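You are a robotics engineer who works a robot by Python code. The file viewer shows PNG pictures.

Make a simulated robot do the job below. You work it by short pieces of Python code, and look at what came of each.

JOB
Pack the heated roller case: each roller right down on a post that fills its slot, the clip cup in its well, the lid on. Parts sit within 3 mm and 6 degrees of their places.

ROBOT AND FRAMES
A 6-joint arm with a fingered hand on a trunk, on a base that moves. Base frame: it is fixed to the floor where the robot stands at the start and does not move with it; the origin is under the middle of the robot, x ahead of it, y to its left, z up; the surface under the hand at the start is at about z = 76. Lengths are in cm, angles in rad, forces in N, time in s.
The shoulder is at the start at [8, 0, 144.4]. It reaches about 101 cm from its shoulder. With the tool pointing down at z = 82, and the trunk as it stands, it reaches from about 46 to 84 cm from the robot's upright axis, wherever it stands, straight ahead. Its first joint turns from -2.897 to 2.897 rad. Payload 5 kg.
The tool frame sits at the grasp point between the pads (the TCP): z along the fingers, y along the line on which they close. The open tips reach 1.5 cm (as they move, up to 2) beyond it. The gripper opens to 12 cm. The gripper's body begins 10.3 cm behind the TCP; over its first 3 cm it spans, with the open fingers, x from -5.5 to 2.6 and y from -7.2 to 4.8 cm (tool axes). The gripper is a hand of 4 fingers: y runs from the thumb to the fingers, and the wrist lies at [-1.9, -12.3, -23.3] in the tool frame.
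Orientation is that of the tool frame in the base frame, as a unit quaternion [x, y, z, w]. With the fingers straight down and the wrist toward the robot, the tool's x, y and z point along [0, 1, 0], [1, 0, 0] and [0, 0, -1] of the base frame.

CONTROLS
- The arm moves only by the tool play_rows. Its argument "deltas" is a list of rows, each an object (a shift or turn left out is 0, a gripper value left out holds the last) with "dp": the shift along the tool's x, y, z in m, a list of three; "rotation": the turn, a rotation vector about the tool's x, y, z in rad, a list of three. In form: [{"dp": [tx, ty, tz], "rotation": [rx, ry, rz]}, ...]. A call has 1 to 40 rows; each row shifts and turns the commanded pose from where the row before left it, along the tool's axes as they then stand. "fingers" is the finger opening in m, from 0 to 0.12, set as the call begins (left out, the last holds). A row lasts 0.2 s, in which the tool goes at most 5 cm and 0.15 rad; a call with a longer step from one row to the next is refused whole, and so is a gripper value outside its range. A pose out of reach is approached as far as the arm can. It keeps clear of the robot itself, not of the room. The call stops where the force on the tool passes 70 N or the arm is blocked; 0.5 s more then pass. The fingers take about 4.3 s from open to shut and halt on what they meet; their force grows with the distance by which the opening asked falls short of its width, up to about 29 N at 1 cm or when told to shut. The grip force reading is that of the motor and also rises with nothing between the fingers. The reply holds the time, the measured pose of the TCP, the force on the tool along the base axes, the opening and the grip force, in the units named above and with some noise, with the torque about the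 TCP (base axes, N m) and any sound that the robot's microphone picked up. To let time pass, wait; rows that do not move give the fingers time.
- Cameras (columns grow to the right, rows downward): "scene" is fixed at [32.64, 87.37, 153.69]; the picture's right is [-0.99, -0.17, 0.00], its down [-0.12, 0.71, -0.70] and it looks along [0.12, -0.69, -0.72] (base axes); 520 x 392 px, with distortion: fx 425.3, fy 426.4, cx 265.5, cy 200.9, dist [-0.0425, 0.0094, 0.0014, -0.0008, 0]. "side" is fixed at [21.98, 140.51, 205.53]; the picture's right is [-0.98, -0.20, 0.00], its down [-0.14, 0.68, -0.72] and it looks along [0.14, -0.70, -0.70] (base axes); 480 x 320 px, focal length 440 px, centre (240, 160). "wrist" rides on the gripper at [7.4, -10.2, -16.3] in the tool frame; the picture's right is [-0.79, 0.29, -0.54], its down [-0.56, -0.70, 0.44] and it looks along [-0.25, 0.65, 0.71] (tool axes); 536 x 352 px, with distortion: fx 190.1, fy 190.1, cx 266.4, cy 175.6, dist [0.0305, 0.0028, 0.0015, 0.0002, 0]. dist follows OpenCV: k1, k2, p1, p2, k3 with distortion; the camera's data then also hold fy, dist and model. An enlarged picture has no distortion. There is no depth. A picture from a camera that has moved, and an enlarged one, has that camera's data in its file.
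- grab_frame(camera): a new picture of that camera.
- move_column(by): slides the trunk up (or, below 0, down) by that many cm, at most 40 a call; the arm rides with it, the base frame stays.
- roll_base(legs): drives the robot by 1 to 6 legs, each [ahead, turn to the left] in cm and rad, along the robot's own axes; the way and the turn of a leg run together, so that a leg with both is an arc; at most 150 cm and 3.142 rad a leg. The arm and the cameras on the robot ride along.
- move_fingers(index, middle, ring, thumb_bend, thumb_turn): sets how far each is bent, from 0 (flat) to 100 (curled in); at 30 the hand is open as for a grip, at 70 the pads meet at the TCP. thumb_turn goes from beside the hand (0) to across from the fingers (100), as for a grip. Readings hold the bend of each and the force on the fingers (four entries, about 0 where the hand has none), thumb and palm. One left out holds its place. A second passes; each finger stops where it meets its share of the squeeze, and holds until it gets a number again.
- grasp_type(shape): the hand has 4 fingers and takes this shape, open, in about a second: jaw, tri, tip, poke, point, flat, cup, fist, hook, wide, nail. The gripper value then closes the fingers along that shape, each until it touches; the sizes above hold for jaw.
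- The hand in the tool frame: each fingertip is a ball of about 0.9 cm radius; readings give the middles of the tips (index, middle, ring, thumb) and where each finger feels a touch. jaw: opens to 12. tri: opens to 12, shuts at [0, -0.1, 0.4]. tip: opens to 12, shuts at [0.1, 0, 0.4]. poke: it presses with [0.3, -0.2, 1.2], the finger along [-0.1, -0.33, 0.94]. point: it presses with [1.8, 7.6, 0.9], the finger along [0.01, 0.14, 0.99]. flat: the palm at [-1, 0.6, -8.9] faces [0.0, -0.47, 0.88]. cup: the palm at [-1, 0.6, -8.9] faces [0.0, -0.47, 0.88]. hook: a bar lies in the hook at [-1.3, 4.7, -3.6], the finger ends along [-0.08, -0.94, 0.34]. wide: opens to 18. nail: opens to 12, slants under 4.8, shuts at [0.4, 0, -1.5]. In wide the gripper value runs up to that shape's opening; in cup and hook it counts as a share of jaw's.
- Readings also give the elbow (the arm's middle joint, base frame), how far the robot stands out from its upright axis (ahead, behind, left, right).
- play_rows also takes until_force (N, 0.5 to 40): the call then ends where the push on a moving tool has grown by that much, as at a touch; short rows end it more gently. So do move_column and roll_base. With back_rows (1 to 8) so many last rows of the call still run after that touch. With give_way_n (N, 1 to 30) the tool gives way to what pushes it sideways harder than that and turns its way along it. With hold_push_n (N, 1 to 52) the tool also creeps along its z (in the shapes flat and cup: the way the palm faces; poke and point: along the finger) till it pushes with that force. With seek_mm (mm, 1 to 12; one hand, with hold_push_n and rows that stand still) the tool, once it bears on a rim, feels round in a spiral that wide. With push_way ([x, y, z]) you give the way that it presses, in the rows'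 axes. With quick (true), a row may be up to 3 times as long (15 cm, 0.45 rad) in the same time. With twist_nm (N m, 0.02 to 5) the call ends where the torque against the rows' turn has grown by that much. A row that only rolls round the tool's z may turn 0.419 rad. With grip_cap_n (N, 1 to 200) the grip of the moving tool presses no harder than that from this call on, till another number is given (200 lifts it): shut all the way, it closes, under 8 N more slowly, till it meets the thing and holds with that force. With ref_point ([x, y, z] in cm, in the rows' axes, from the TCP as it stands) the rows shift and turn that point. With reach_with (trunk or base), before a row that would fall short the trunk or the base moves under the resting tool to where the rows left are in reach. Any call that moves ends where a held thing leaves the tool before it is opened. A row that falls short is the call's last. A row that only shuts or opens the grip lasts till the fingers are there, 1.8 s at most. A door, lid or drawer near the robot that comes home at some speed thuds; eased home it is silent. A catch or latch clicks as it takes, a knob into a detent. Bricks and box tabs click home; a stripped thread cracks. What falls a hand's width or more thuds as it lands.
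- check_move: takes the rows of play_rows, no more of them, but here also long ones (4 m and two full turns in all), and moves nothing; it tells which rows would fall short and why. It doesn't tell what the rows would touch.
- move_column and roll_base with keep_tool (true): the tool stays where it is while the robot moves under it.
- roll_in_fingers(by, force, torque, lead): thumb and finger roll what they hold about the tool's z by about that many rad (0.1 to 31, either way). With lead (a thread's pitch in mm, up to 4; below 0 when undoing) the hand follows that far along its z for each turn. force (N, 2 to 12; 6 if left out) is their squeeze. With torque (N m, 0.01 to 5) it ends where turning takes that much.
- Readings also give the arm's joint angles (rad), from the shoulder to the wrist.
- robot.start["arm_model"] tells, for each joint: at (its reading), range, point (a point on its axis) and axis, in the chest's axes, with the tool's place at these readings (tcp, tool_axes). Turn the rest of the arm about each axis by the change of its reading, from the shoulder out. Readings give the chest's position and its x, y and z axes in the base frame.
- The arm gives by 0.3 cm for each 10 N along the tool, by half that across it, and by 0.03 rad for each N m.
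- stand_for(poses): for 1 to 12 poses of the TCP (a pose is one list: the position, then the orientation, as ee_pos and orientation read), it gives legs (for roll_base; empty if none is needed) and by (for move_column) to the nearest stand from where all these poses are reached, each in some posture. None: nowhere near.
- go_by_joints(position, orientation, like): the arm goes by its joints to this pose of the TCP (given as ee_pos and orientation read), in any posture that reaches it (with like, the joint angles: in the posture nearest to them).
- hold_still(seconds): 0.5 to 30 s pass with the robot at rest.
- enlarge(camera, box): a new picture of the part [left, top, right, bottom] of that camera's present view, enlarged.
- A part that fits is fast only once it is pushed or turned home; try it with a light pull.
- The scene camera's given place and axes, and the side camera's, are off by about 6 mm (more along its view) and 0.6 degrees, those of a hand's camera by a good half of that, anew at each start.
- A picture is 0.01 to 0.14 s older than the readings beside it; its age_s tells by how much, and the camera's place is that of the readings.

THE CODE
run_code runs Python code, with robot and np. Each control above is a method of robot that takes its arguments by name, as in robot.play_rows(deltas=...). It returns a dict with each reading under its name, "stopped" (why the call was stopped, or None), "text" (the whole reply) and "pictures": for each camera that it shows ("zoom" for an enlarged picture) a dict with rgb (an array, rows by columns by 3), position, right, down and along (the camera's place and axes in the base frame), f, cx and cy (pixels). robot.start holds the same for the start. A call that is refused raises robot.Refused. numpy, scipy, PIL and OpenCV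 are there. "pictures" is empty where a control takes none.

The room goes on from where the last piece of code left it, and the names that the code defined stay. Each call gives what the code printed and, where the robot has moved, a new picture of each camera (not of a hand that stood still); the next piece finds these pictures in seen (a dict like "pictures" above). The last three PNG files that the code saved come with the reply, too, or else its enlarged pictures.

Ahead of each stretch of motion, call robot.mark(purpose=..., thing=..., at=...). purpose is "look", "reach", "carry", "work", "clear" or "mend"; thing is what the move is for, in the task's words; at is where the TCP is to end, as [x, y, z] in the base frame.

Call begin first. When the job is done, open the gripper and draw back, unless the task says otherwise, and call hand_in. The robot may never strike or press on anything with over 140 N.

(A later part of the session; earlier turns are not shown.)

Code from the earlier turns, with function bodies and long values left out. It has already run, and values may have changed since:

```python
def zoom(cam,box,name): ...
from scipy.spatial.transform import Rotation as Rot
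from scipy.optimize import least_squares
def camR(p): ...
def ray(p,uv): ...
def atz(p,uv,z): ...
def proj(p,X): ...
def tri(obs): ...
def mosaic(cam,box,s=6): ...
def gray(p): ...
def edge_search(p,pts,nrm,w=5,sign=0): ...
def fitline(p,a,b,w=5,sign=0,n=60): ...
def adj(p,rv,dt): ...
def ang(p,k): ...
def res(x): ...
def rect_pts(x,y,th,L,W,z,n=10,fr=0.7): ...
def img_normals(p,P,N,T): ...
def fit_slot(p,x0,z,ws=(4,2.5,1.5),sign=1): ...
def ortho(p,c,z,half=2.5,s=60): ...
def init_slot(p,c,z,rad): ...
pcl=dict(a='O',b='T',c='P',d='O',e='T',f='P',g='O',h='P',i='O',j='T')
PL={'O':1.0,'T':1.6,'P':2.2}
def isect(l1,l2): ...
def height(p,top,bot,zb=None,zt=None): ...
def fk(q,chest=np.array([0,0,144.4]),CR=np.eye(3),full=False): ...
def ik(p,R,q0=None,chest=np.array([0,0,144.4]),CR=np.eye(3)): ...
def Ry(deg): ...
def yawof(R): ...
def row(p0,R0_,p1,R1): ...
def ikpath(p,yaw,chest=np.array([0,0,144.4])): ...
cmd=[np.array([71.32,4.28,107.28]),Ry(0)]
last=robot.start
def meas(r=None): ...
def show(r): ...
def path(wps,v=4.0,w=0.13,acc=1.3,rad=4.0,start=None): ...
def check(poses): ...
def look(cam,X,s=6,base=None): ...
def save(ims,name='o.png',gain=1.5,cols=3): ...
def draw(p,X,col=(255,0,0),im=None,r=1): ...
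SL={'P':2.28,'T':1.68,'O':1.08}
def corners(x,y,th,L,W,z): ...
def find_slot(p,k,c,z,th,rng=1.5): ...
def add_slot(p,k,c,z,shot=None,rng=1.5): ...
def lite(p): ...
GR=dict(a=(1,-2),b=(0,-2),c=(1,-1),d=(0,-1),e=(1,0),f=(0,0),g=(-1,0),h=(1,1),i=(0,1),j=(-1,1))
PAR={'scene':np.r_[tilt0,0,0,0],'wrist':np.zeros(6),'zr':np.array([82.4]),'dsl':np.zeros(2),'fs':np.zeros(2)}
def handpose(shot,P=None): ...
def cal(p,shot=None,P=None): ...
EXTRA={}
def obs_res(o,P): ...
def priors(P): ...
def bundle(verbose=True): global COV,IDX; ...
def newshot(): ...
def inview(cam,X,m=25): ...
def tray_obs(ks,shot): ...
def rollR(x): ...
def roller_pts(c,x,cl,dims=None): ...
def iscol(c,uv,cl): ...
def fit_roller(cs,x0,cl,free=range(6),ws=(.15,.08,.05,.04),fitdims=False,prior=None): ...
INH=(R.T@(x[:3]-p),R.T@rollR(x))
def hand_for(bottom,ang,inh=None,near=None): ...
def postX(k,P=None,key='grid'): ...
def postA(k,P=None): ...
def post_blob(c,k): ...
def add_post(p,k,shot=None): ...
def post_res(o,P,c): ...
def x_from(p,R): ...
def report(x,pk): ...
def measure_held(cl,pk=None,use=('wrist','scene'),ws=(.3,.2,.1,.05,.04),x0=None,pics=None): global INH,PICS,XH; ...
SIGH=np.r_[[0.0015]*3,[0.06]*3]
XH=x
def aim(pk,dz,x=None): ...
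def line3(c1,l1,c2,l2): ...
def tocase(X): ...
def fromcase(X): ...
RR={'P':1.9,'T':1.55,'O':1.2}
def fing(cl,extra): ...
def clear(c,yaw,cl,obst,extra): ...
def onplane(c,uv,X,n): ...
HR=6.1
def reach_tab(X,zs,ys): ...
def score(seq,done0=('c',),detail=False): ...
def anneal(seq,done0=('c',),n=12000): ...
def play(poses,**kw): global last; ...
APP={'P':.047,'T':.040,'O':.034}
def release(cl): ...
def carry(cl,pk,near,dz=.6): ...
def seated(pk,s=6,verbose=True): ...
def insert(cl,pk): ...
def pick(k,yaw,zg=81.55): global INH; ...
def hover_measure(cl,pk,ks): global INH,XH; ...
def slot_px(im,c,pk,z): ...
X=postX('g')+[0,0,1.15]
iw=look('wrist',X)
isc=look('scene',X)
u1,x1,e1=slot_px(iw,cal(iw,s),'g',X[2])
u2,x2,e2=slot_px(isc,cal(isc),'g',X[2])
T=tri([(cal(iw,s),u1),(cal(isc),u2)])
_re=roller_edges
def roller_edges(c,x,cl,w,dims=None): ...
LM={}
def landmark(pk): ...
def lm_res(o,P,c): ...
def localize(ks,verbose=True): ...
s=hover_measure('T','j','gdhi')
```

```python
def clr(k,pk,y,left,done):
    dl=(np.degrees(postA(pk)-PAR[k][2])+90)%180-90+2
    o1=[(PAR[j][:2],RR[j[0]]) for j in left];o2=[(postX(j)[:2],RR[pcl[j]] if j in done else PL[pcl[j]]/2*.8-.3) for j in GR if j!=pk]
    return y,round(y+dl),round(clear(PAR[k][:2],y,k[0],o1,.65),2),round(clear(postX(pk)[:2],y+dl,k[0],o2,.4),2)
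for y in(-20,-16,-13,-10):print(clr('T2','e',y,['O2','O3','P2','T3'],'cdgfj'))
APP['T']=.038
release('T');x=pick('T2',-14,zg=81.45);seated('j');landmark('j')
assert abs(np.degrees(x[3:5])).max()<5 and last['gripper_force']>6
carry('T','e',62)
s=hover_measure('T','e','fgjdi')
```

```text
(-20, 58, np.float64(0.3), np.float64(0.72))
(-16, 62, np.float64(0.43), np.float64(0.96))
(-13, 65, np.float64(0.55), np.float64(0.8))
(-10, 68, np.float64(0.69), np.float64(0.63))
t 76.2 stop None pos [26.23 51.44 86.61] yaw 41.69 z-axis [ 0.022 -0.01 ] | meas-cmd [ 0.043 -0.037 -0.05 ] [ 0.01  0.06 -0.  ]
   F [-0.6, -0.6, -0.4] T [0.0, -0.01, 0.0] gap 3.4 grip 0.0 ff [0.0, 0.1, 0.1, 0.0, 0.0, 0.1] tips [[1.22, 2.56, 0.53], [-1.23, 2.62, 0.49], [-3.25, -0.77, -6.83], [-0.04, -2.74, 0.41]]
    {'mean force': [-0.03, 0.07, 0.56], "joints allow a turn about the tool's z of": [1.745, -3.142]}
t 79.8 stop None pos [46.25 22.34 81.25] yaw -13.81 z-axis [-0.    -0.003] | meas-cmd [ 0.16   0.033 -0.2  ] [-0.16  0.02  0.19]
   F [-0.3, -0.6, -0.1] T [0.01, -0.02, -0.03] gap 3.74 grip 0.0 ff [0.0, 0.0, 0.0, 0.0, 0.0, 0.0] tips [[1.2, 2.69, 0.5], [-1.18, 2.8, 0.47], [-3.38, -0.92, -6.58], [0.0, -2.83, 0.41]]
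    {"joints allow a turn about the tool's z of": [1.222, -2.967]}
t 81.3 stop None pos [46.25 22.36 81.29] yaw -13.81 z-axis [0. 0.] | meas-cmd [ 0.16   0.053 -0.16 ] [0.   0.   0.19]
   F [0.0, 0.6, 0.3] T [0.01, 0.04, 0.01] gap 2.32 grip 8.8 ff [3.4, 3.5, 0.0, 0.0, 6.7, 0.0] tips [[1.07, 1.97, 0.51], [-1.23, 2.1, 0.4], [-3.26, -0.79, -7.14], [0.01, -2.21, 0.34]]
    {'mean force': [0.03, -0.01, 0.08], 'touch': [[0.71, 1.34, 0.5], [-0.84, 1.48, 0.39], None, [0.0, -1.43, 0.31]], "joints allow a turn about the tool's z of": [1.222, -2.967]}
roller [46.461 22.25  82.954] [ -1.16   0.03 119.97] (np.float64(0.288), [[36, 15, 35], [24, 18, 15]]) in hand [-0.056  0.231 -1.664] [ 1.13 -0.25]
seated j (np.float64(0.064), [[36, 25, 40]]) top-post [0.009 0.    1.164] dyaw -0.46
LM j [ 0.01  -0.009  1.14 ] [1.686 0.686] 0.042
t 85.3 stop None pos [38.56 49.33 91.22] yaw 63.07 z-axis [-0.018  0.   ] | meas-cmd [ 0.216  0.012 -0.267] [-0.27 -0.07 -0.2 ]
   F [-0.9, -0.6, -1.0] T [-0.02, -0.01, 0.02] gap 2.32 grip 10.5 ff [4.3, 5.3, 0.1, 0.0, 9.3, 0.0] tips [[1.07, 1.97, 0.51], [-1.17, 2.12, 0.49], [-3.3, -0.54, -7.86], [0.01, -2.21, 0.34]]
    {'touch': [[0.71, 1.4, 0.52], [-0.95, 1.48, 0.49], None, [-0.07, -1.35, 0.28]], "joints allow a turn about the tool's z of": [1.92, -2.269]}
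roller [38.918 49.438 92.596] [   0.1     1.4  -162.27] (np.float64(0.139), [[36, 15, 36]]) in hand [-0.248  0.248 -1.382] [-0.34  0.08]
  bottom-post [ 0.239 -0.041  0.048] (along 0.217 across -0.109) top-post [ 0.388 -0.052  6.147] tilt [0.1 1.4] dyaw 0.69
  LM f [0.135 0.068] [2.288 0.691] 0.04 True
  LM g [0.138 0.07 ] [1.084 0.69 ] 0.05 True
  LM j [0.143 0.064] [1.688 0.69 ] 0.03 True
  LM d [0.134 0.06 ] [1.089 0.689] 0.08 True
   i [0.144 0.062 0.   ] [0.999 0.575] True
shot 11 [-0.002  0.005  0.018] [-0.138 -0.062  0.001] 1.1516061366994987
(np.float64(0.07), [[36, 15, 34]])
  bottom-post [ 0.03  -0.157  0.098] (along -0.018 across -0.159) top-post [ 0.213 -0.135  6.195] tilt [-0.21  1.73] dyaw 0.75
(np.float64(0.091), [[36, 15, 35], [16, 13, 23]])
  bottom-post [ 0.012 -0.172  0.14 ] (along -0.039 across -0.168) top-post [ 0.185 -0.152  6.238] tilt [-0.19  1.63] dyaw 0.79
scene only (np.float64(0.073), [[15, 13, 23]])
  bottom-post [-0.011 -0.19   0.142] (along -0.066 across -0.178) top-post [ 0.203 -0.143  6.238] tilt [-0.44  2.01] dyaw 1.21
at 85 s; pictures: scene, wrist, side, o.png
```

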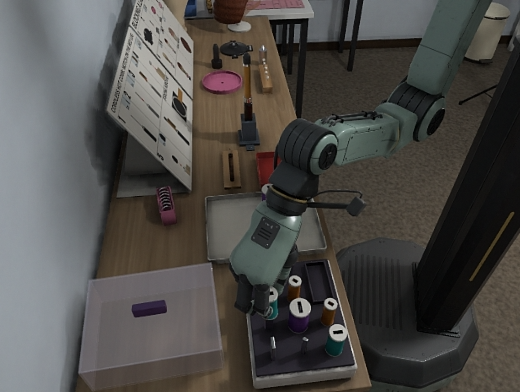

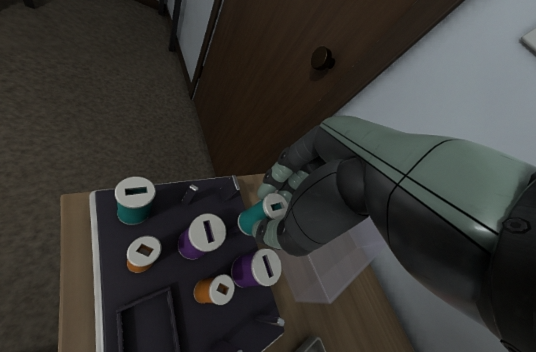

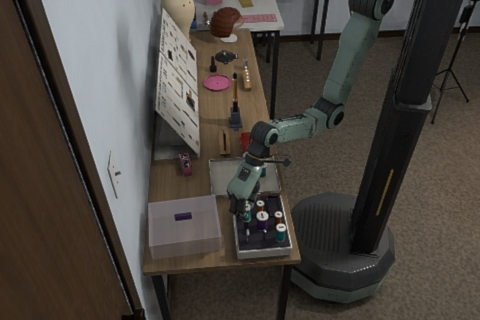

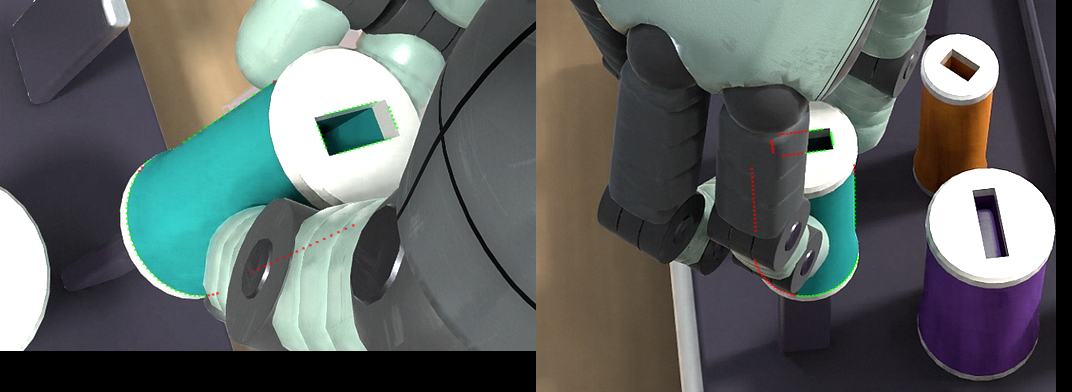

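```python
cmd[0]=cmd[0]+[.14,.02,-.17]
def insert(cl,pk):
    h=(XH[:3]-rollR(XH)[:,2]*HR-postX(pk))[2];dz=min(.2,h)
    tp,tR=aim(pk,dz);print('corr',tp-cmd[0])
    mid=((tp+cmd[0])/2+np.r_[(tp-cmd[0])[:2]*.3,0],Rot.from_matrix([tR,cmd[1]]).mean([.8,.2]).as_matrix())
    zs=(0,.1,.25,.45,.75,1.2,1.7,2.2,2.7,3.2,3.7,4.2,4.6,4.85,5.0,5.15,5.3,5.45,5.6,5.7)
    r=play([mid]+[(tp-[0,0,z],tR) for z in zs],until_force=4)
    print('went down',tp[2]-dz-meas()[0][2])
    return measure_held(cl,pk)
x=insert('T','e')
```

```text
corr [-0.146  0.159 -0.004]
t 89.9 stop stopped in row 20: the force on the tool changed by as much as was asked; the commanded pose now lies on the row's line, as far along as the tool got pos [38.29 49.44 86.1 ] yaw 62.34 z-axis [0.01  0.006] | meas-cmd [-0.048 -0.056  0.   ] [-0.13 -0.04 -0.14]
   F [1.1, 0.0, 1.2] T [0.04, 0.0, 0.01] gap 2.37 grip 10.8 ff [4.5, 5.8, 0.0, 0.0, 9.7, 0.1] tips [[1.12, 1.84, 0.38], [-1.17, 2.12, 0.49], [-3.3, -0.54, -7.86], [-0.05, -2.21, 0.27]]
    {'touch': [[0.75, 1.43, 0.31], [-0.91, 1.44, 0.52], None, [-0.16, -1.43, 0.29]], "joints allow a turn about the tool's z of": [2.443, -1.92], 'stopped in row 20': "the force on the tool changed by as much as was asked; the commanded pose now lies on the row's line, as far along as the tool got"}
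went down 5.073492112963564
roller [38.481 49.644 87.593] [   0.05   -0.2  -162.27] (np.float64(0.144), [[36, 15, 6], [9, 14, 4]]) in hand [-0.083  0.283 -1.49 ] [-0.18  0.42]
  bottom-post [-0.028  0.159 -4.956] (along 0.020 across 0.160) top-post [-0.049  0.153  1.144] tilt [ 0.05 -0.2 ] dyaw 0.69
at 90 s; pictures: scene, wrist, side, o.png
```

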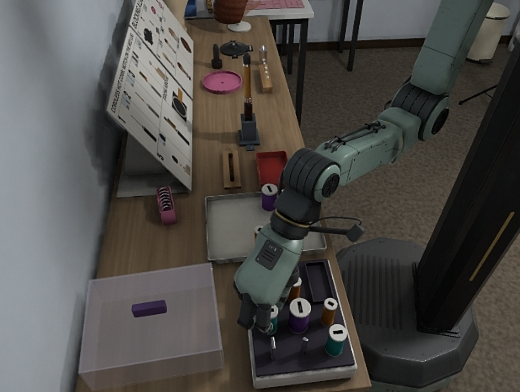

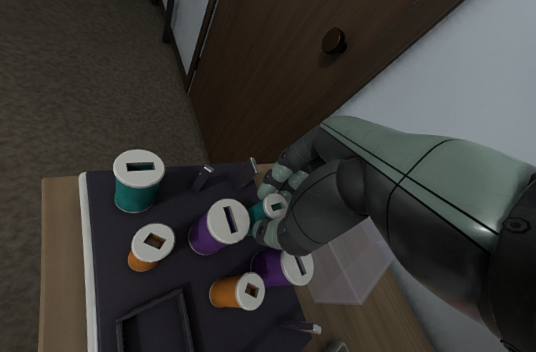

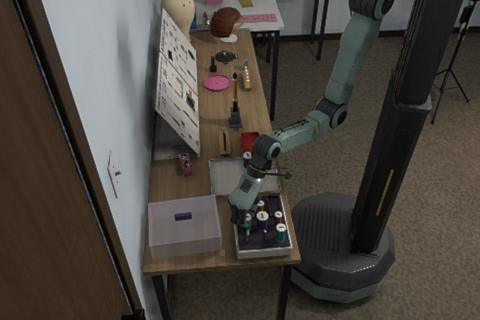

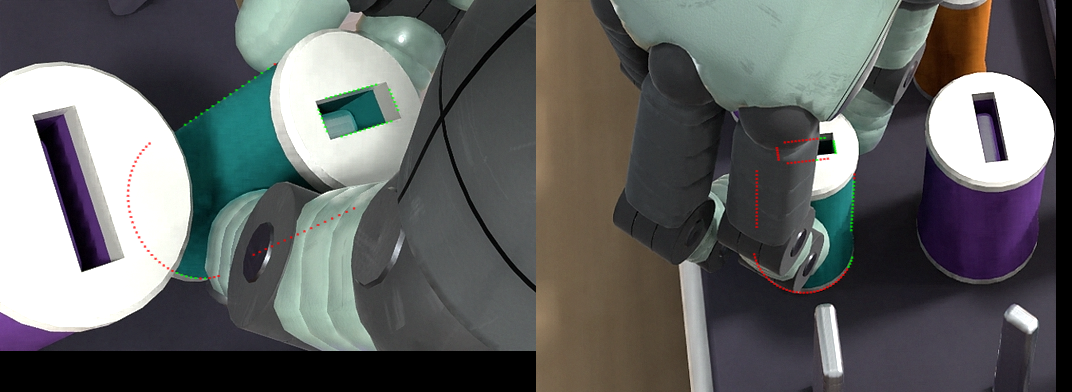

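```python
for y in(-36,-33,-31,-28,-25):print(clr('O2','i',y,['O3','P2','T3'],'cdgfje'))
_pick=pick
def pick(k,yaw,zg=81.55):
    global INH
    x=_pick(k,yaw,zg);p,R=meas()
    w=dict(PICS['wrist']);w['position']=p+R@[7.38,-10.22,-16.27]
    x,d,e,ims=fit_roller([cal(w)],x,k[0],ws=(.3,.2,.1,.05,.04));print('wrist-only',x[:3],np.degrees(x[3:]),e,R.T@(x[:3]-p))
    if e[0]<.13:
        x[2]=PAR['zr'][0]+.03;INH=(R.T@(x[:3]-p),R.T@rollR(x));return x
    return XH
release('T');x=pick('O2',-32);seated('e');landmark('e')
assert abs(np.degrees(x[3:5])).max()<5 and last['gripper_force']>6
carry('O','i',46,dz=.7)
s=hover_measure('O','i','fgjd')
```

```text
(-36, 42, np.float64(1.86), np.float64(0.4))
(-33, 45, np.float64(1.72), np.float64(0.53))
(-31, 47, np.float64(1.63), np.float64(0.62))
(-28, 50, np.float64(1.5), np.float64(0.77))
(-25, 53, np.float64(1.36), np.float64(0.91))
t 91.4 stop None pos [38.3  49.44 86.05] yaw 62.34 z-axis [0.01  0.006] | meas-cmd [-0.038 -0.056 -0.05 ] [-0.13 -0.04 -0.14]
   F [-0.6, -0.5, -0.4] T [0.0, -0.01, 0.02] gap 3.43 grip 0.1 ff [0.0, 0.0, 0.0, 0.0, 0.0, 0.0] tips [[1.14, 2.41, 0.54], [-1.26, 2.53, 0.51], [-3.32, -0.85, -6.68], [0.02, -2.76, 0.37]]
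    {'mean force': [-0.06, 0.0, 0.34], "joints allow a turn about the tool's z of": [2.443, -1.92]}
t 95.8 stop None pos [44.22 27.72 81.46] yaw -31.85 z-axis [-0.001  0.002] | meas-cmd [ 0.012 -0.081 -0.09 ] [0.1  0.06 0.15]
   F [-0.1, 0.5, -0.2] T [-0.01, 0.0, 0.02] gap 3.44 grip 0.0 ff [0.0, 0.0, 0.0, 0.1, 0.1, 0.1] tips [[1.14, 2.41, 0.54], [-1.26, 2.53, 0.51], [-3.32, -0.8, -6.54], [0.02, -2.76, 0.37]]
    {"joints allow a turn about the tool's z of": [0.698, -3.491]}
t 97.5 stop None pos [44.22 27.71 81.51] yaw -31.85 z-axis [0.001 0.003] | meas-cmd [ 0.012 -0.091 -0.04 ] [ 0.16 -0.04  0.15]
   F [0.1, 0.2, 0.2] T [-0.02, -0.02, 0.04] gap 1.7 grip 6.9 ff [2.9, 3.8, 0.1, 0.0, 6.2, 0.0] tips [[1.05, 1.77, 0.45], [-1.17, 1.47, 0.5], [-3.29, -0.77, -7.26], [0.11, -1.88, 0.24]]
    {'mean force': [0.25, -0.04, 0.12], 'touch': [[0.59, 1.06, 0.49], [-0.74, 1.03, 0.5], None, [0.1, -1.09, 0.31]], "joints allow a turn about the tool's z of": [0.698, -3.491]}
roller [44.583 27.584 82.724] [ 0.6   1.12 72.41] (np.float64(0.165), [[36, 16, 40], [12, 15, 40]]) in hand [ 0.088  0.374 -1.214] [0.24 1.23]
wrist-only [44.405 27.697 82.764] [ 0.519  1.057 72.398] (np.float64(0.058), [[36, 16, 40]]) [ 0.09   0.163 -1.254]
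seated e (np.float64(0.09), [[36, 26, 40]]) top-post [-0.017  0.     1.116] dyaw 0.82
LM e [-0.02   0.023  1.14 ] [1.68  0.684] 0.028
t 101.6 stop None pos [31.76 53.05 92.13] yaw 47.80 z-axis [0.011 0.017] | meas-cmd [0.144 0.071 0.122] [-0.03 -0.07  0.  ]
   F [-0.3, -0.2, 0.1] T [-0.02, -0.02, 0.03] gap 1.54 grip 7.3 ff [3.1, 3.3, 0.0, 0.0, 6.5, 0.0] tips [[1.17, 1.7, 0.44], [-1.17, 1.47, 0.5], [-3.28, -0.45, -7.83], [0.11, -1.88, 0.24]]
    {'touch': [[0.68, 1.06, 0.42], [-0.78, 1.04, 0.44], None, [0.12, -1.04, 0.38]], "joints allow a turn about the tool's z of": [1.571, -2.967]}
roller [31.754 53.151 93.328] [  0.25  -0.04 151.74] (np.float64(0.044), [[36, 16, 28]]) in hand [ 0.076  0.095 -1.196] [0.06 0.93]
  bottom-post [0.113 0.04  0.779] (along -0.081 across -0.088) top-post [0.108 0.013 6.879] tilt [ 0.25 -0.04] dyaw -0.30
  LM f [0.098 0.082] [2.288 0.684] 0.04 True
  LM g [0.098 0.079] [1.089 0.683] 0.08 True
  LM j [0.096 0.073] [1.689 0.683] 0.05 True
  LM d [0.1   0.073] [1.086 0.68 ] 0.04 True
shot 12 [-0.002  0.003 -0.006] [-0.091 -0.078 -0.01 ] 0.755249763621763
(np.float64(0.062), [[36, 16, 37]])
  bottom-post [ 0.046 -0.023  0.745] (along -0.052 across -0.001) top-post [ 0.038 -0.059  6.845] tilt [ 0.34 -0.08] dyaw -0.30
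(np.float64(0.09), [[36, 16, 36], [20, 14, 23]])
  bottom-post [ 0.052 -0.018  0.724] (along -0.055 across -0.009) top-post [ 0.056 -0.054  6.823] tilt [0.33 0.03] dyaw -0.38
scene only (np.float64(0.045), [[20, 14, 23]])
  bottom-post [ 0.023 -0.024  0.724] (along -0.032 across 0.010) top-post [ 0.056 -0.05   6.823] tilt [0.24 0.31] dyaw -0.44
at 102 s; pictures: scene, wrist, side, o.png
```

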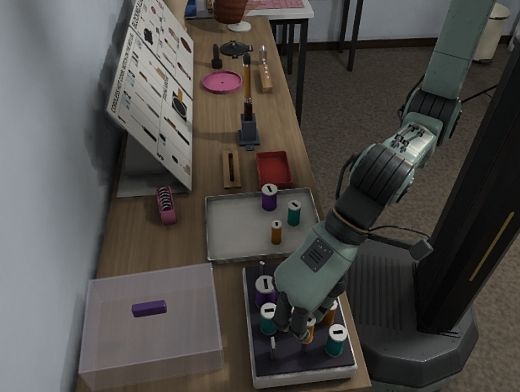

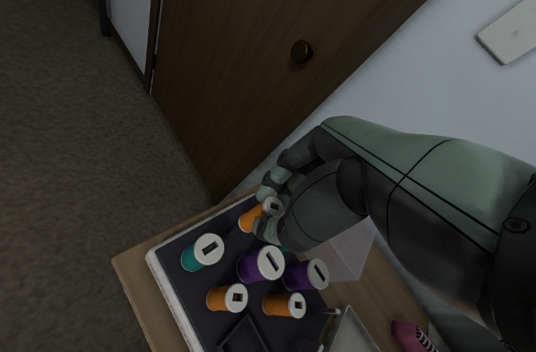

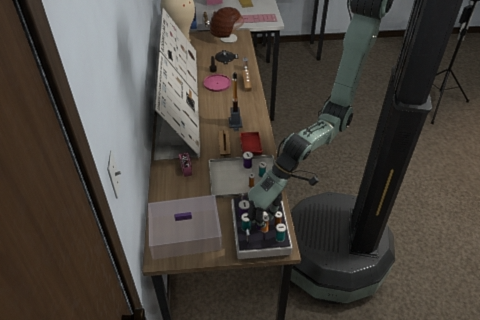

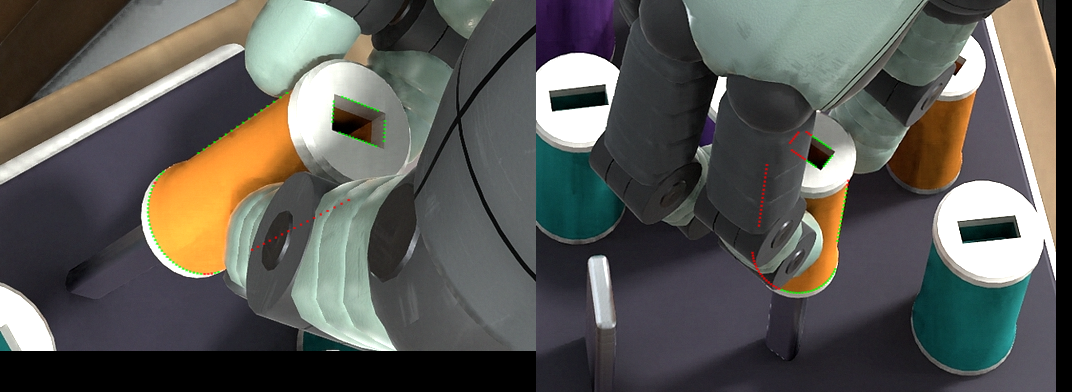

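```python
x=insert('O','i')
for y in(50,54,57,60,64):print(clr('P2','h',y,['O3','T3'],'cdgfjei'))
```

```text
corr [-0.054  0.046 -0.523]
t 106.0 stop stopped in row 20: the force on the tool changed by as much as was asked; the commanded pose now lies on the row's line, as far along as the tool got pos [31.75 52.99 86.47] yaw 48.16 z-axis [0.01  0.009] | meas-cmd [ 0.189 -0.035  0.   ] [-0.17  0.02 -0.01]
   F [-0.3, -0.2, 1.6] T [-0.01, 0.01, 0.01] gap 1.55 grip 8.7 ff [4.4, 4.3, 0.0, 0.0, 8.3, 0.0] tips [[1.26, 1.56, 0.44], [-1.17, 1.47, 0.5], [-3.28, -0.45, -7.83], [0.02, -1.91, 0.24]]
    {'touch': [[0.79, 1.14, 0.47], [-0.69, 1.03, 0.45], None, [0.06, -1.16, 0.21]], "joints allow a turn about the tool's z of": [2.094, -2.443], 'stopped in row 20': "the force on the tool changed by as much as was asked; the commanded pose now lies on the row's line, as far along as the tool got"}
went down 4.815533188290004
roller [31.712 53.222 87.757] [ -0.41   1.19 154.56] (np.float64(0.244), [[36, 14, 2], [16, 12, 20]]) in hand [ 0.182  0.165 -1.285] [-0.69  1.87]
  bottom-post [-0.061  0.04  -4.791] (along 0.073 across -0.007) top-post [0.066 0.084 1.308] tilt [-0.41  1.19] dyaw 2.52
(50, 40, np.float64(5.31), np.float64(0.25))
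(54, 44, np.float64(5.09), np.float64(0.48))
(57, 47, np.float64(4.92), np.float64(0.67))
(60, 50, np.float64(4.76), np.float64(0.86))
(64, 54, np.float64(4.53), np.float64(1.11))
at 106 s; pictures: scene, wrist, side, o.png
```

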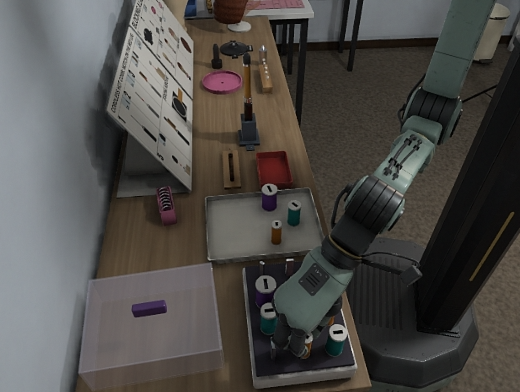

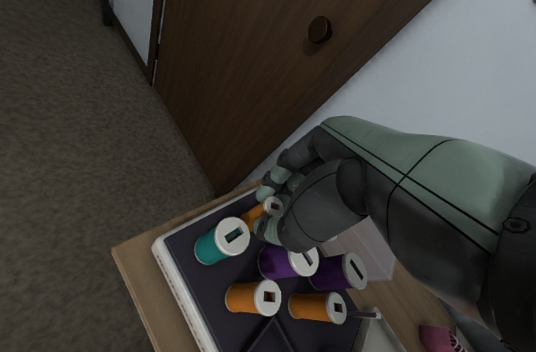

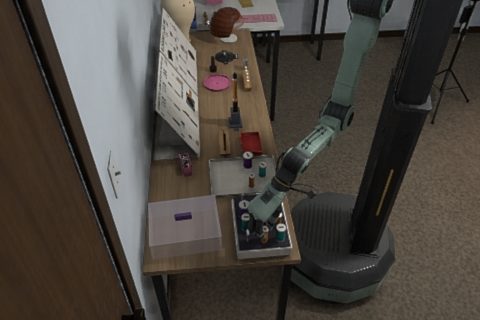

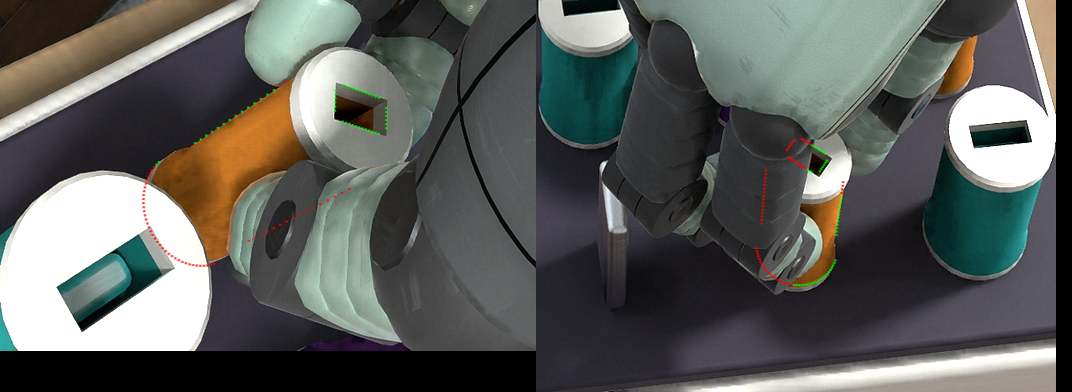

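```python
cmd[0]=cmd[0]+[.08,0,0]
release('O');x=pick('P2',59);seated('i');landmark('i')
assert abs(np.degrees(x[3:5])).max()<5 and last['gripper_force']>6
carry('P','h',48,dz=.7)
s=hover_measure('P','h','fijg')
```

```text
t 107.5 stop None pos [31.6  52.95 86.45] yaw 48.16 z-axis [0.01  0.009] | meas-cmd [-0.041 -0.075 -0.02 ] [-0.17  0.02 -0.01]
   F [0.3, 0.3, -0.2] T [-0.03, 0.01, 0.0] gap 2.63 grip 0.0 ff [0.0, 0.0, 0.0, 0.0, 0.0, 0.0] tips [[1.27, 2.19, 0.53], [-1.16, 2.35, 0.49], [-3.36, -0.81, -6.68], [-0.01, -2.48, 0.39]]
    {'mean force': [0.04, 0.21, 0.76], "joints allow a turn about the tool's z of": [2.094, -2.443]}
t 111.3 stop None pos [44.32 14.58 81.51] yaw 58.68 z-axis [0.001 0.002] | meas-cmd [-0.109 -0.128 -0.04 ] [ 0.11 -0.03 -0.32]
   F [0.7, -0.2, -0.4] T [0.01, 0.01, 0.02] gap 4.7 grip 0.0 ff [0.0, 0.1, 0.0, 0.0, 0.0, 0.0] tips [[1.13, 3.32, 0.47], [-1.26, 3.33, 0.46], [-3.24, -0.76, -6.59], [-0.04, -3.37, 0.45]]
    {"joints allow a turn about the tool's z of": [2.443, -1.222]}
t 112.8 stop None pos [44.3  14.58 81.54] yaw 58.68 z-axis [0.001 0.002] | meas-cmd [-0.129 -0.128 -0.01 ] [ 0.11 -0.03 -0.32]
   F [-0.2, 0.0, 1.3] T [0.02, -0.02, 0.01] gap 2.77 grip 9.1 ff [3.8, 4.9, 0.0, 0.1, 8.5, 0.0] tips [[1.01, 2.28, 0.48], [-1.07, 2.32, 0.42], [-3.25, -0.8, -7.07], [0.0, -2.58, 0.39]]
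    {'mean force': [-0.1, -0.14, 0.21], 'touch': [[0.88, 1.78, 0.49], [-0.99, 1.63, 0.46], None, [0.14, -1.91, 0.42]], "joints allow a turn about the tool's z of": [2.443, -1.222]}
roller [44.426 14.59  82.81 ] [  0.07  -0.17 117.69] (np.float64(0.177), [[36, 14, 36], [29, 14, 40]]) in hand [-0.102  0.077 -1.269] [ 0.14 -0.04]
wrist-only [44.328 14.71  82.742] [ -0.051   0.033 117.639] (np.float64(0.063), [[36, 14, 36]]) [ 0.044  0.128 -1.202]
seated i (np.float64(0.06), [[36, 26, 40]]) top-post [-0.02   0.     1.086] dyaw 1.88
LM i [-0.026  0.019  1.14 ] [1.085 0.685] 0.026
t 117.1 stop None pos [36.87 54.46 92.04] yaw 48.06 z-axis [0.005 0.002] | meas-cmd [ 0.004 -0.172 -0.002] [-0.02 -0.2  -0.02]
   F [-0.5, 0.1, 0.1] T [0.0, -0.01, 0.01] gap 2.9 grip 11.9 ff [5.6, 7.0, 0.0, 0.0, 11.6, 0.0] tips [[1.09, 2.29, 0.41], [-1.07, 2.32, 0.42], [-3.32, -0.53, -7.85], [0.0, -2.58, 0.39]]
    {'touch': [[0.89, 1.8, 0.49], [-0.83, 1.7, 0.53], None, [0.14, -1.87, 0.45]], "joints allow a turn about the tool's z of": [1.92, -2.094]}
roller [36.973 54.74  93.209] [  0.83  -0.45 107.01] (np.float64(0.121), [[36, 14, 35]]) in hand [ 0.108  0.283 -1.168] [-0.35 -0.62]
  bottom-post [0.104 0.074 0.661] (along 0.040 across -0.121) top-post [ 0.056 -0.014  6.76 ] tilt [ 0.83 -0.45] dyaw -0.04
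  LM f [0.236 0.044] [2.308 0.696] 0.05 True
  LM i [0.227 0.093] [1.099 0.694] 0.05 True
  LM j [0.17  0.063] [1.705 0.691] 0.02 True
shot 13 [ 0.001  0.001 -0.012] [-0.158 -0.073 -0.153] 1.319323026049248
(np.float64(0.063), [[36, 14, 32]])
  bottom-post [-0.146 -0.049  0.624] (along -0.005 across 0.154) top-post [-0.199 -0.119  6.724] tilt [ 0.65 -0.5 ] dyaw -0.28
(np.float64(0.156), [[36, 14, 32], [34, 11, 28]])
  bottom-post [-0.146 -0.037  0.608] (along 0.008 across 0.151) top-post [-0.186 -0.114  6.707] tilt [ 0.72 -0.37] dyaw -0.11
scene only (np.float64(0.08), [[35, 11, 26]])
  bottom-post [-0.155 -0.023  0.608] (along 0.023 across 0.155) top-post [-0.193 -0.095  6.707] tilt [ 0.67 -0.36] dyaw -0.04
at 117 s; pictures: scene, wrist, side, o.png
```

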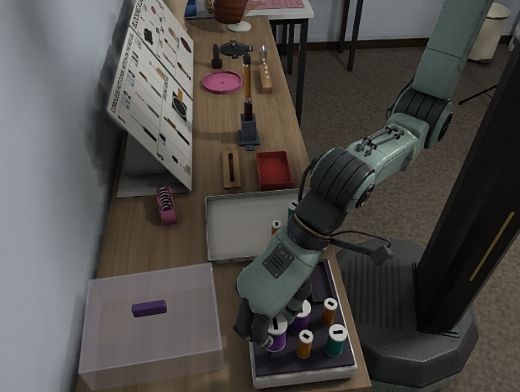

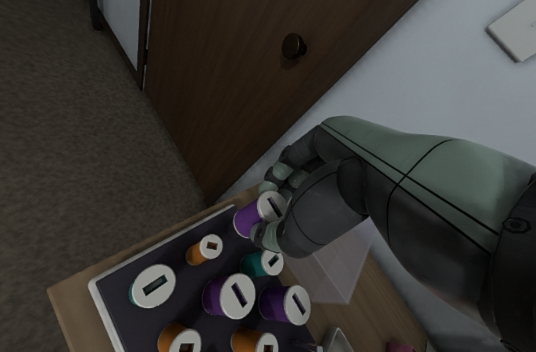

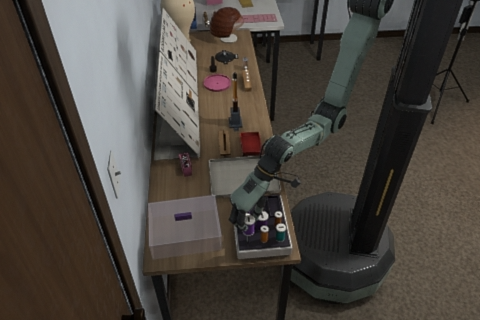

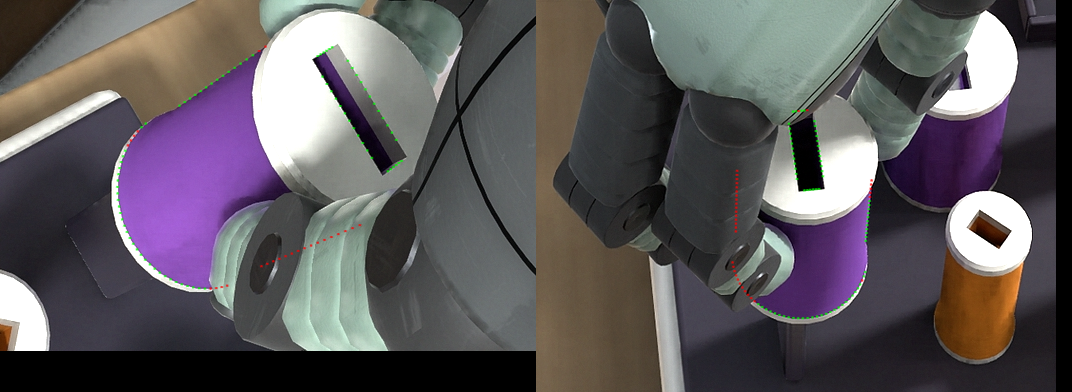

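```python
x=insert('P','h')
for y in(-35,-30,-27,-24,-20):print(clr('T3','b',y,['O3'],'cdgfjeih'))
```

```text
corr [ 0.179  0.1   -0.408]
t 121.7 stop stopped in row 20: the force on the tool changed by as much as was asked; the commanded pose now lies on the row's line, as far along as the tool got pos [37.02 54.65 86.42] yaw 47.91 z-axis [-0.003 -0.007] | meas-cmd [-0.025 -0.082  0.   ] [ 0.15 -0.12 -0.28]
   F [-1.2, 0.0, 0.8] T [0.02, -0.04, 0.02] gap 2.9 grip 12.5 ff [4.0, 6.0, 0.0, 0.1, 11.4, 0.1] tips [[1.23, 2.29, 0.43], [-1.07, 2.32, 0.42], [-3.32, -0.53, -7.85], [0.0, -2.58, 0.39]]
    {'touch': [[0.77, 1.68, 0.52], [-0.88, 1.71, 0.48], None, [0.09, -1.79, 0.4]], "joints allow a turn about the tool's z of": [1.745, -1.92], 'stopped in row 20': "the force on the tool changed by as much as was asked; the commanded pose now lies on the row's line, as far along as the tool got"}
went down 5.013614958998332
roller [36.961 54.79  87.666] [ -0.11  -0.1  106.7 ] (np.float64(0.164), [[36, 14, 9], [27, 10, 28]]) in hand [ 0.135  0.055 -1.247] [-0.02 -0.41]
  bottom-post [ 0.054  0.024 -4.884] (along 0.007 across -0.059) top-post [0.044 0.037 1.216] tilt [-0.11 -0.1 ] dyaw -0.35
(-35, 22, np.float64(5.05), np.float64(1.2))
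(-30, 27, np.float64(4.81), np.float64(1.04))
(-27, 30, np.float64(4.66), np.float64(0.97))
(-24, 33, np.float64(4.51), np.float64(0.92))
(-20, 37, np.float64(4.31), np.float64(0.9))
at 122 s; pictures: scene, wrist, side, o.png
```

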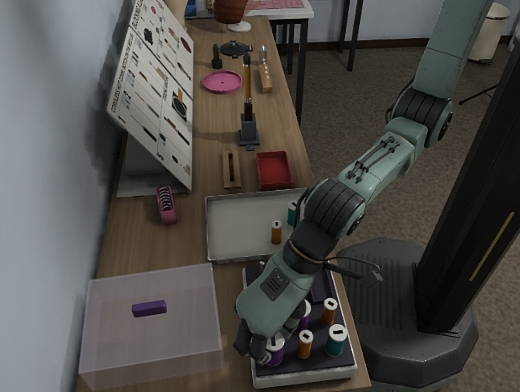

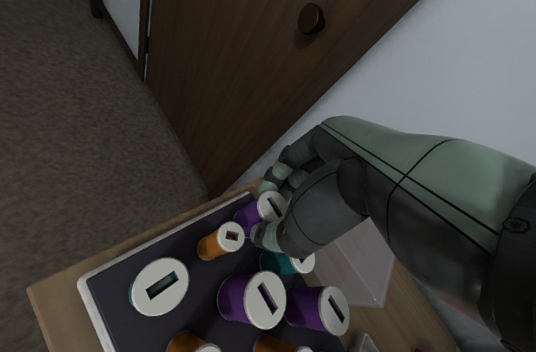

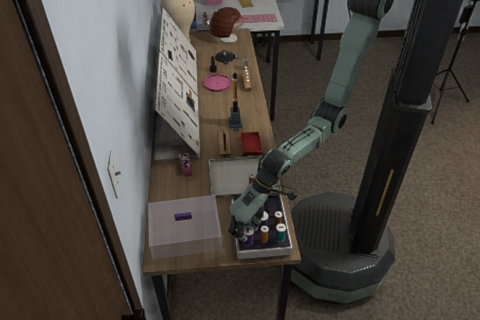

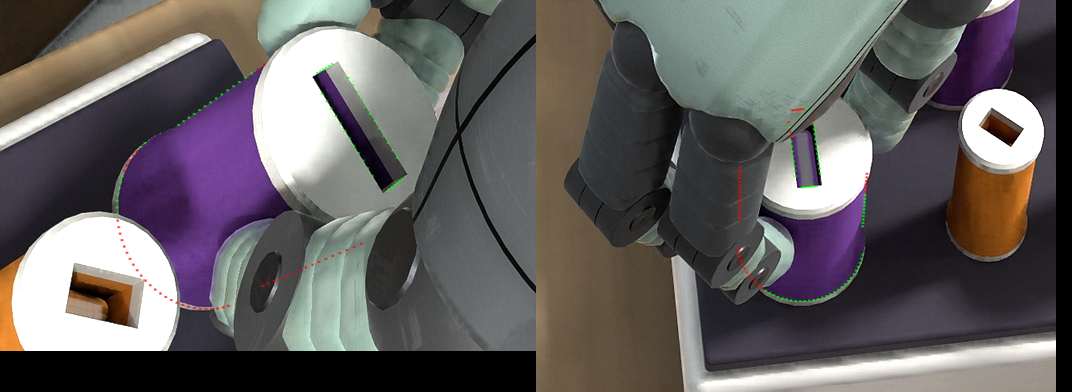

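```python
cmd[0]=cmd[0]+[-.04,-.09,0]
g=np.r_[PAR['T3'][:2],81.55]
assert check(path([(np.r_[cmd[0][:2],93],cmd[1]),(np.r_[g[:2],91],Ry(-28)),(g,Ry(-28))],rad=3.5))
release('P');x=pick('T3',-28);seated('h');landmark('h')
assert abs(np.degrees(x[3:5])).max()<5 and last['gripper_force']>6
carry('T','b',29,dz=.7)
s=hover_measure('T','b','dfgc')
```

```text
t 123.1 stop None pos [37.04 54.68 86.37] yaw 47.91 z-axis [-0.003 -0.007] | meas-cmd [ 0.035  0.038 -0.05 ] [ 0.15 -0.12 -0.28]
   F [-0.9, 0.3, 0.0] T [0.01, 0.01, 0.03] gap 4.03 grip 0.1 ff [0.1, 0.0, 0.1, 0.1, 0.0, 0.1] tips [[1.12, 2.85, 0.45], [-1.16, 3.0, 0.57], [-3.31, -0.77, -6.64], [0.0, -3.09, 0.43]]
    {'mean force': [-0.1, -0.23, 0.69], "joints allow a turn about the tool's z of": [1.745, -1.92]}
t 127.1 stop None pos [37.6  18.79 81.45] yaw -27.74 z-axis [0. 0.] | meas-cmd [-0.076 -0.053 -0.1  ] [0.   0.   0.26]
   F [-0.2, -0.2, 0.0] T [0.02, 0.01, 0.03] gap 3.76 grip 0.1 ff [0.0, 0.0, 0.0, 0.0, 0.0, 0.0] tips [[1.11, 2.87, 0.49], [-1.1, 2.8, 0.46], [-3.27, -0.81, -6.5], [0.04, -2.93, 0.39]]
    {"joints allow a turn about the tool's z of": [0.698, -0.349]}
t 128.6 stop None pos [37.6  18.81 81.48] yaw -27.74 z-axis [0.002 0.001] | meas-cmd [-0.076 -0.033 -0.07 ] [ 0.06 -0.1   0.26]
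   F [-1.3, 0.1, 0.0] T [0.0, 0.01, 0.01] gap 2.25 grip 8.0 ff [3.2, 4.5, 0.0, 0.0, 7.3, 0.0] tips [[1.07, 2.09, 0.51], [-1.07, 2.09, 0.5], [-3.3, -0.82, -7.11], [-0.01, -2.13, 0.36]]
    {'mean force': [-0.1, 0.03, 0.42], 'touch': [[0.85, 1.53, 0.54], [-0.8, 1.56, 0.52], None, [0.08, -1.39, 0.4]], "joints allow a turn about the tool's z of": [0.698, -0.349]}
roller [37.853 18.876 82.816] [ -0.14   0.33 141.22] (np.float64(0.152), [[34, 15, 37], [36, 19, 40]]) in hand [ 0.179  0.194 -1.335] [0.38 0.28]
wrist-only [37.856 18.751 82.721] [  0.142   0.377 141.191] (np.float64(0.048), [[34, 15, 38]]) [ 0.069  0.256 -1.241]
seated h (np.float64(0.077), [[36, 21, 39]]) top-post [0.037 0.    1.053] dyaw -0.23
LM h [0.04  0.055 1.14 ] [2.293 0.681] 0.043
t 132.1 stop None pos [36.29 37.19 91.87] yaw 27.90 z-axis [0.004 0.007] | meas-cmd [-0.011  0.016 -0.11 ] [ 0.05  0.1  -0.22]
   F [0.2, -0.2, -0.3] T [-0.02, 0.01, -0.02] gap 2.19 grip 11.0 ff [4.2, 6.6, 0.0, 0.0, 10.4, 0.0] tips [[1.09, 2.15, 0.46], [-1.11, 2.0, 0.44], [-3.27, -0.47, -7.79], [-0.01, -2.1, 0.35]]
    {'touch': [[0.78, 1.49, 0.36], [-0.74, 1.43, 0.51], None, [-0.01, -1.38, 0.43]], "joints allow a turn about the tool's z of": [1.047, -1.92]}
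roller [36.599 37.448 93.114] [   0.98   -0.4  -163.24] (np.float64(0.059), [[36, 15, 34]]) in hand [ 0.089  0.402 -1.24 ] [-0.44 -0.42]
  bottom-post [0.155 0.204 0.565] (along 0.208 across 0.150) top-post [0.112 0.1   6.664] tilt [ 0.98 -0.4 ] dyaw -0.28
  LM d [0.224 0.144] [1.09  0.687] 0.05 True
  LM f [0.209 0.155] [2.29  0.685] 0.03 True
  LM g [0.202 0.139] [1.084 0.689] 0.06 True
  LM c [0.229 0.157] [2.283 0.685] 0.03 True
shot 14 [-0.006  0.01  -0.011] [-0.187 -0.13  -0.053] 1.5552767603423576
(np.float64(0.063), [[36, 15, 35]])
  bottom-post [-0.032  0.073  0.511] (along -0.009 across 0.079) top-post [-0.074 -0.03   6.61 ] tilt [ 0.97 -0.39] dyaw -0.29
(np.float64(0.118), [[36, 15, 34], [36, 16, 40]])
  bottom-post [-0.052  0.073  0.543] (along -0.028 across 0.085) top-post [-0.097 -0.027  6.642] tilt [ 0.94 -0.43] dyaw -0.30
scene only (np.float64(0.056), [[36, 16, 40]])
  bottom-post [-0.066  0.073  0.543] (along -0.042 across 0.089) top-post [-0.083 -0.034  6.642] tilt [ 1.   -0.16] dyaw -0.46
at 132 s; pictures: scene, wrist, side, o.png
```

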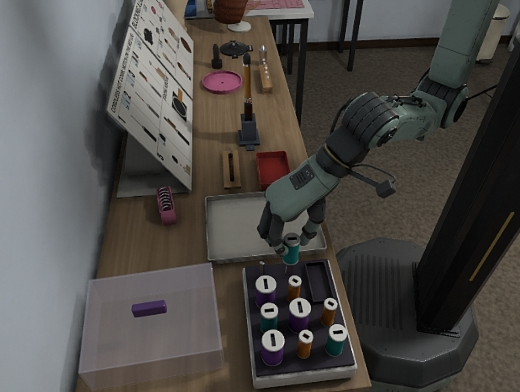

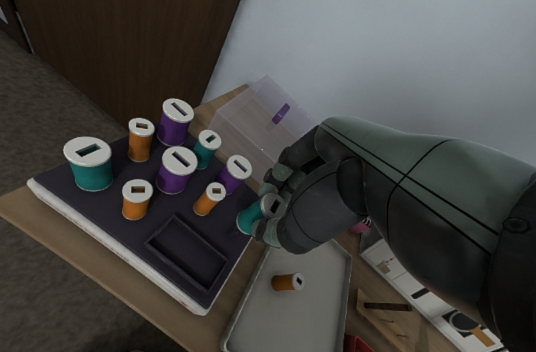

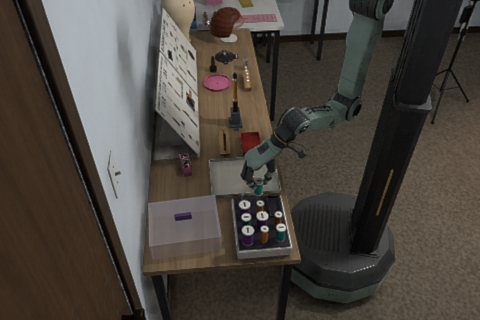

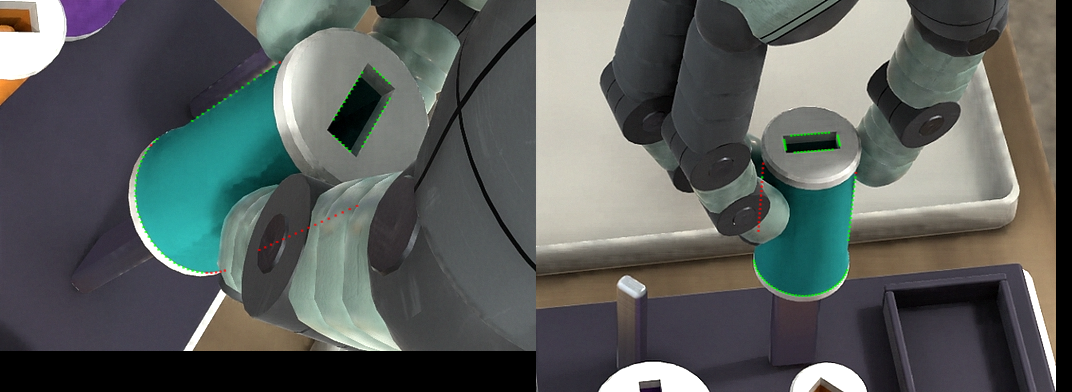

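```python
s14=s
WELLW=look('wrist',fromcase([-5.5,-8.25,82]),s=4);LIDW=look('wrist',[58,53,84],s=4);LIDH=look('wrist',[59.5,52.5,86],s=6)
CORN1=look('wrist',fromcase([-8.8,-14,81]),s=6);CORN2=look('wrist',fromcase([-8.8,8.5,81]),s=6)
save([WELLW,LIDW,LIDH,CORN1,CORN2],'o2.png',gain=2.2)
x=insert('T','b')
for y in(-10,-6,-3,0,4):print(clr('O3','a',y,[],'cdgfjeihb'))
```

```text
corr [ 0.09   0.009 -0.339]
t 136.7 stop stopped in row 20: the force on the tool changed by as much as was asked; the commanded pose now lies on the row's line, as far along as the tool got pos [36.3  37.25 86.35] yaw 28.15 z-axis [ 0.    -0.007] | meas-cmd [-0.091  0.067  0.   ] [ 0.18 -0.11 -0.27]
   F [0.4, 1.8, 0.4] T [0.01, -0.02, -0.03] gap 2.2 grip 11.4 ff [3.7, 6.8, 0.1, 0.0, 10.4, 0.0] tips [[1.18, 2.07, 0.48], [-1.11, 2.0, 0.44], [-3.27, -0.47, -7.79], [-0.01, -2.1, 0.35]]
    {'touch': [[0.91, 1.4, 0.49], [-0.77, 1.47, 0.53], None, [0.0, -1.41, 0.34]], "joints allow a turn about the tool's z of": [1.222, -2.269], 'stopped in row 20': "the force on the tool changed by as much as was asked; the commanded pose now lies on the row's line, as far along as the tool got"}
went down 5.090970636766215
roller [36.494 37.282 87.549] [  -0.09    0.16 -161.84] (np.float64(0.129), [[33, 15, 39], [36, 15, 20]]) in hand [-0.071  0.182 -1.199] [-0.37  0.01]
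  bottom-post [-0.01  -0.076 -5.001] (along -0.031 across -0.070) top-post [ 0.007 -0.066  1.099] tilt [-0.09  0.16] dyaw 1.12
(-10, 41, 9, np.float64(0.34))
(-6, 45, 9, np.float64(0.51))
(-3, 48, 9, np.float64(0.6))
(0, 51, 9, np.float64(0.44))
(4, 55, 9, np.float64(0.25))
at 137 s; pictures: scene, wrist, side, o2.png, o.png
```

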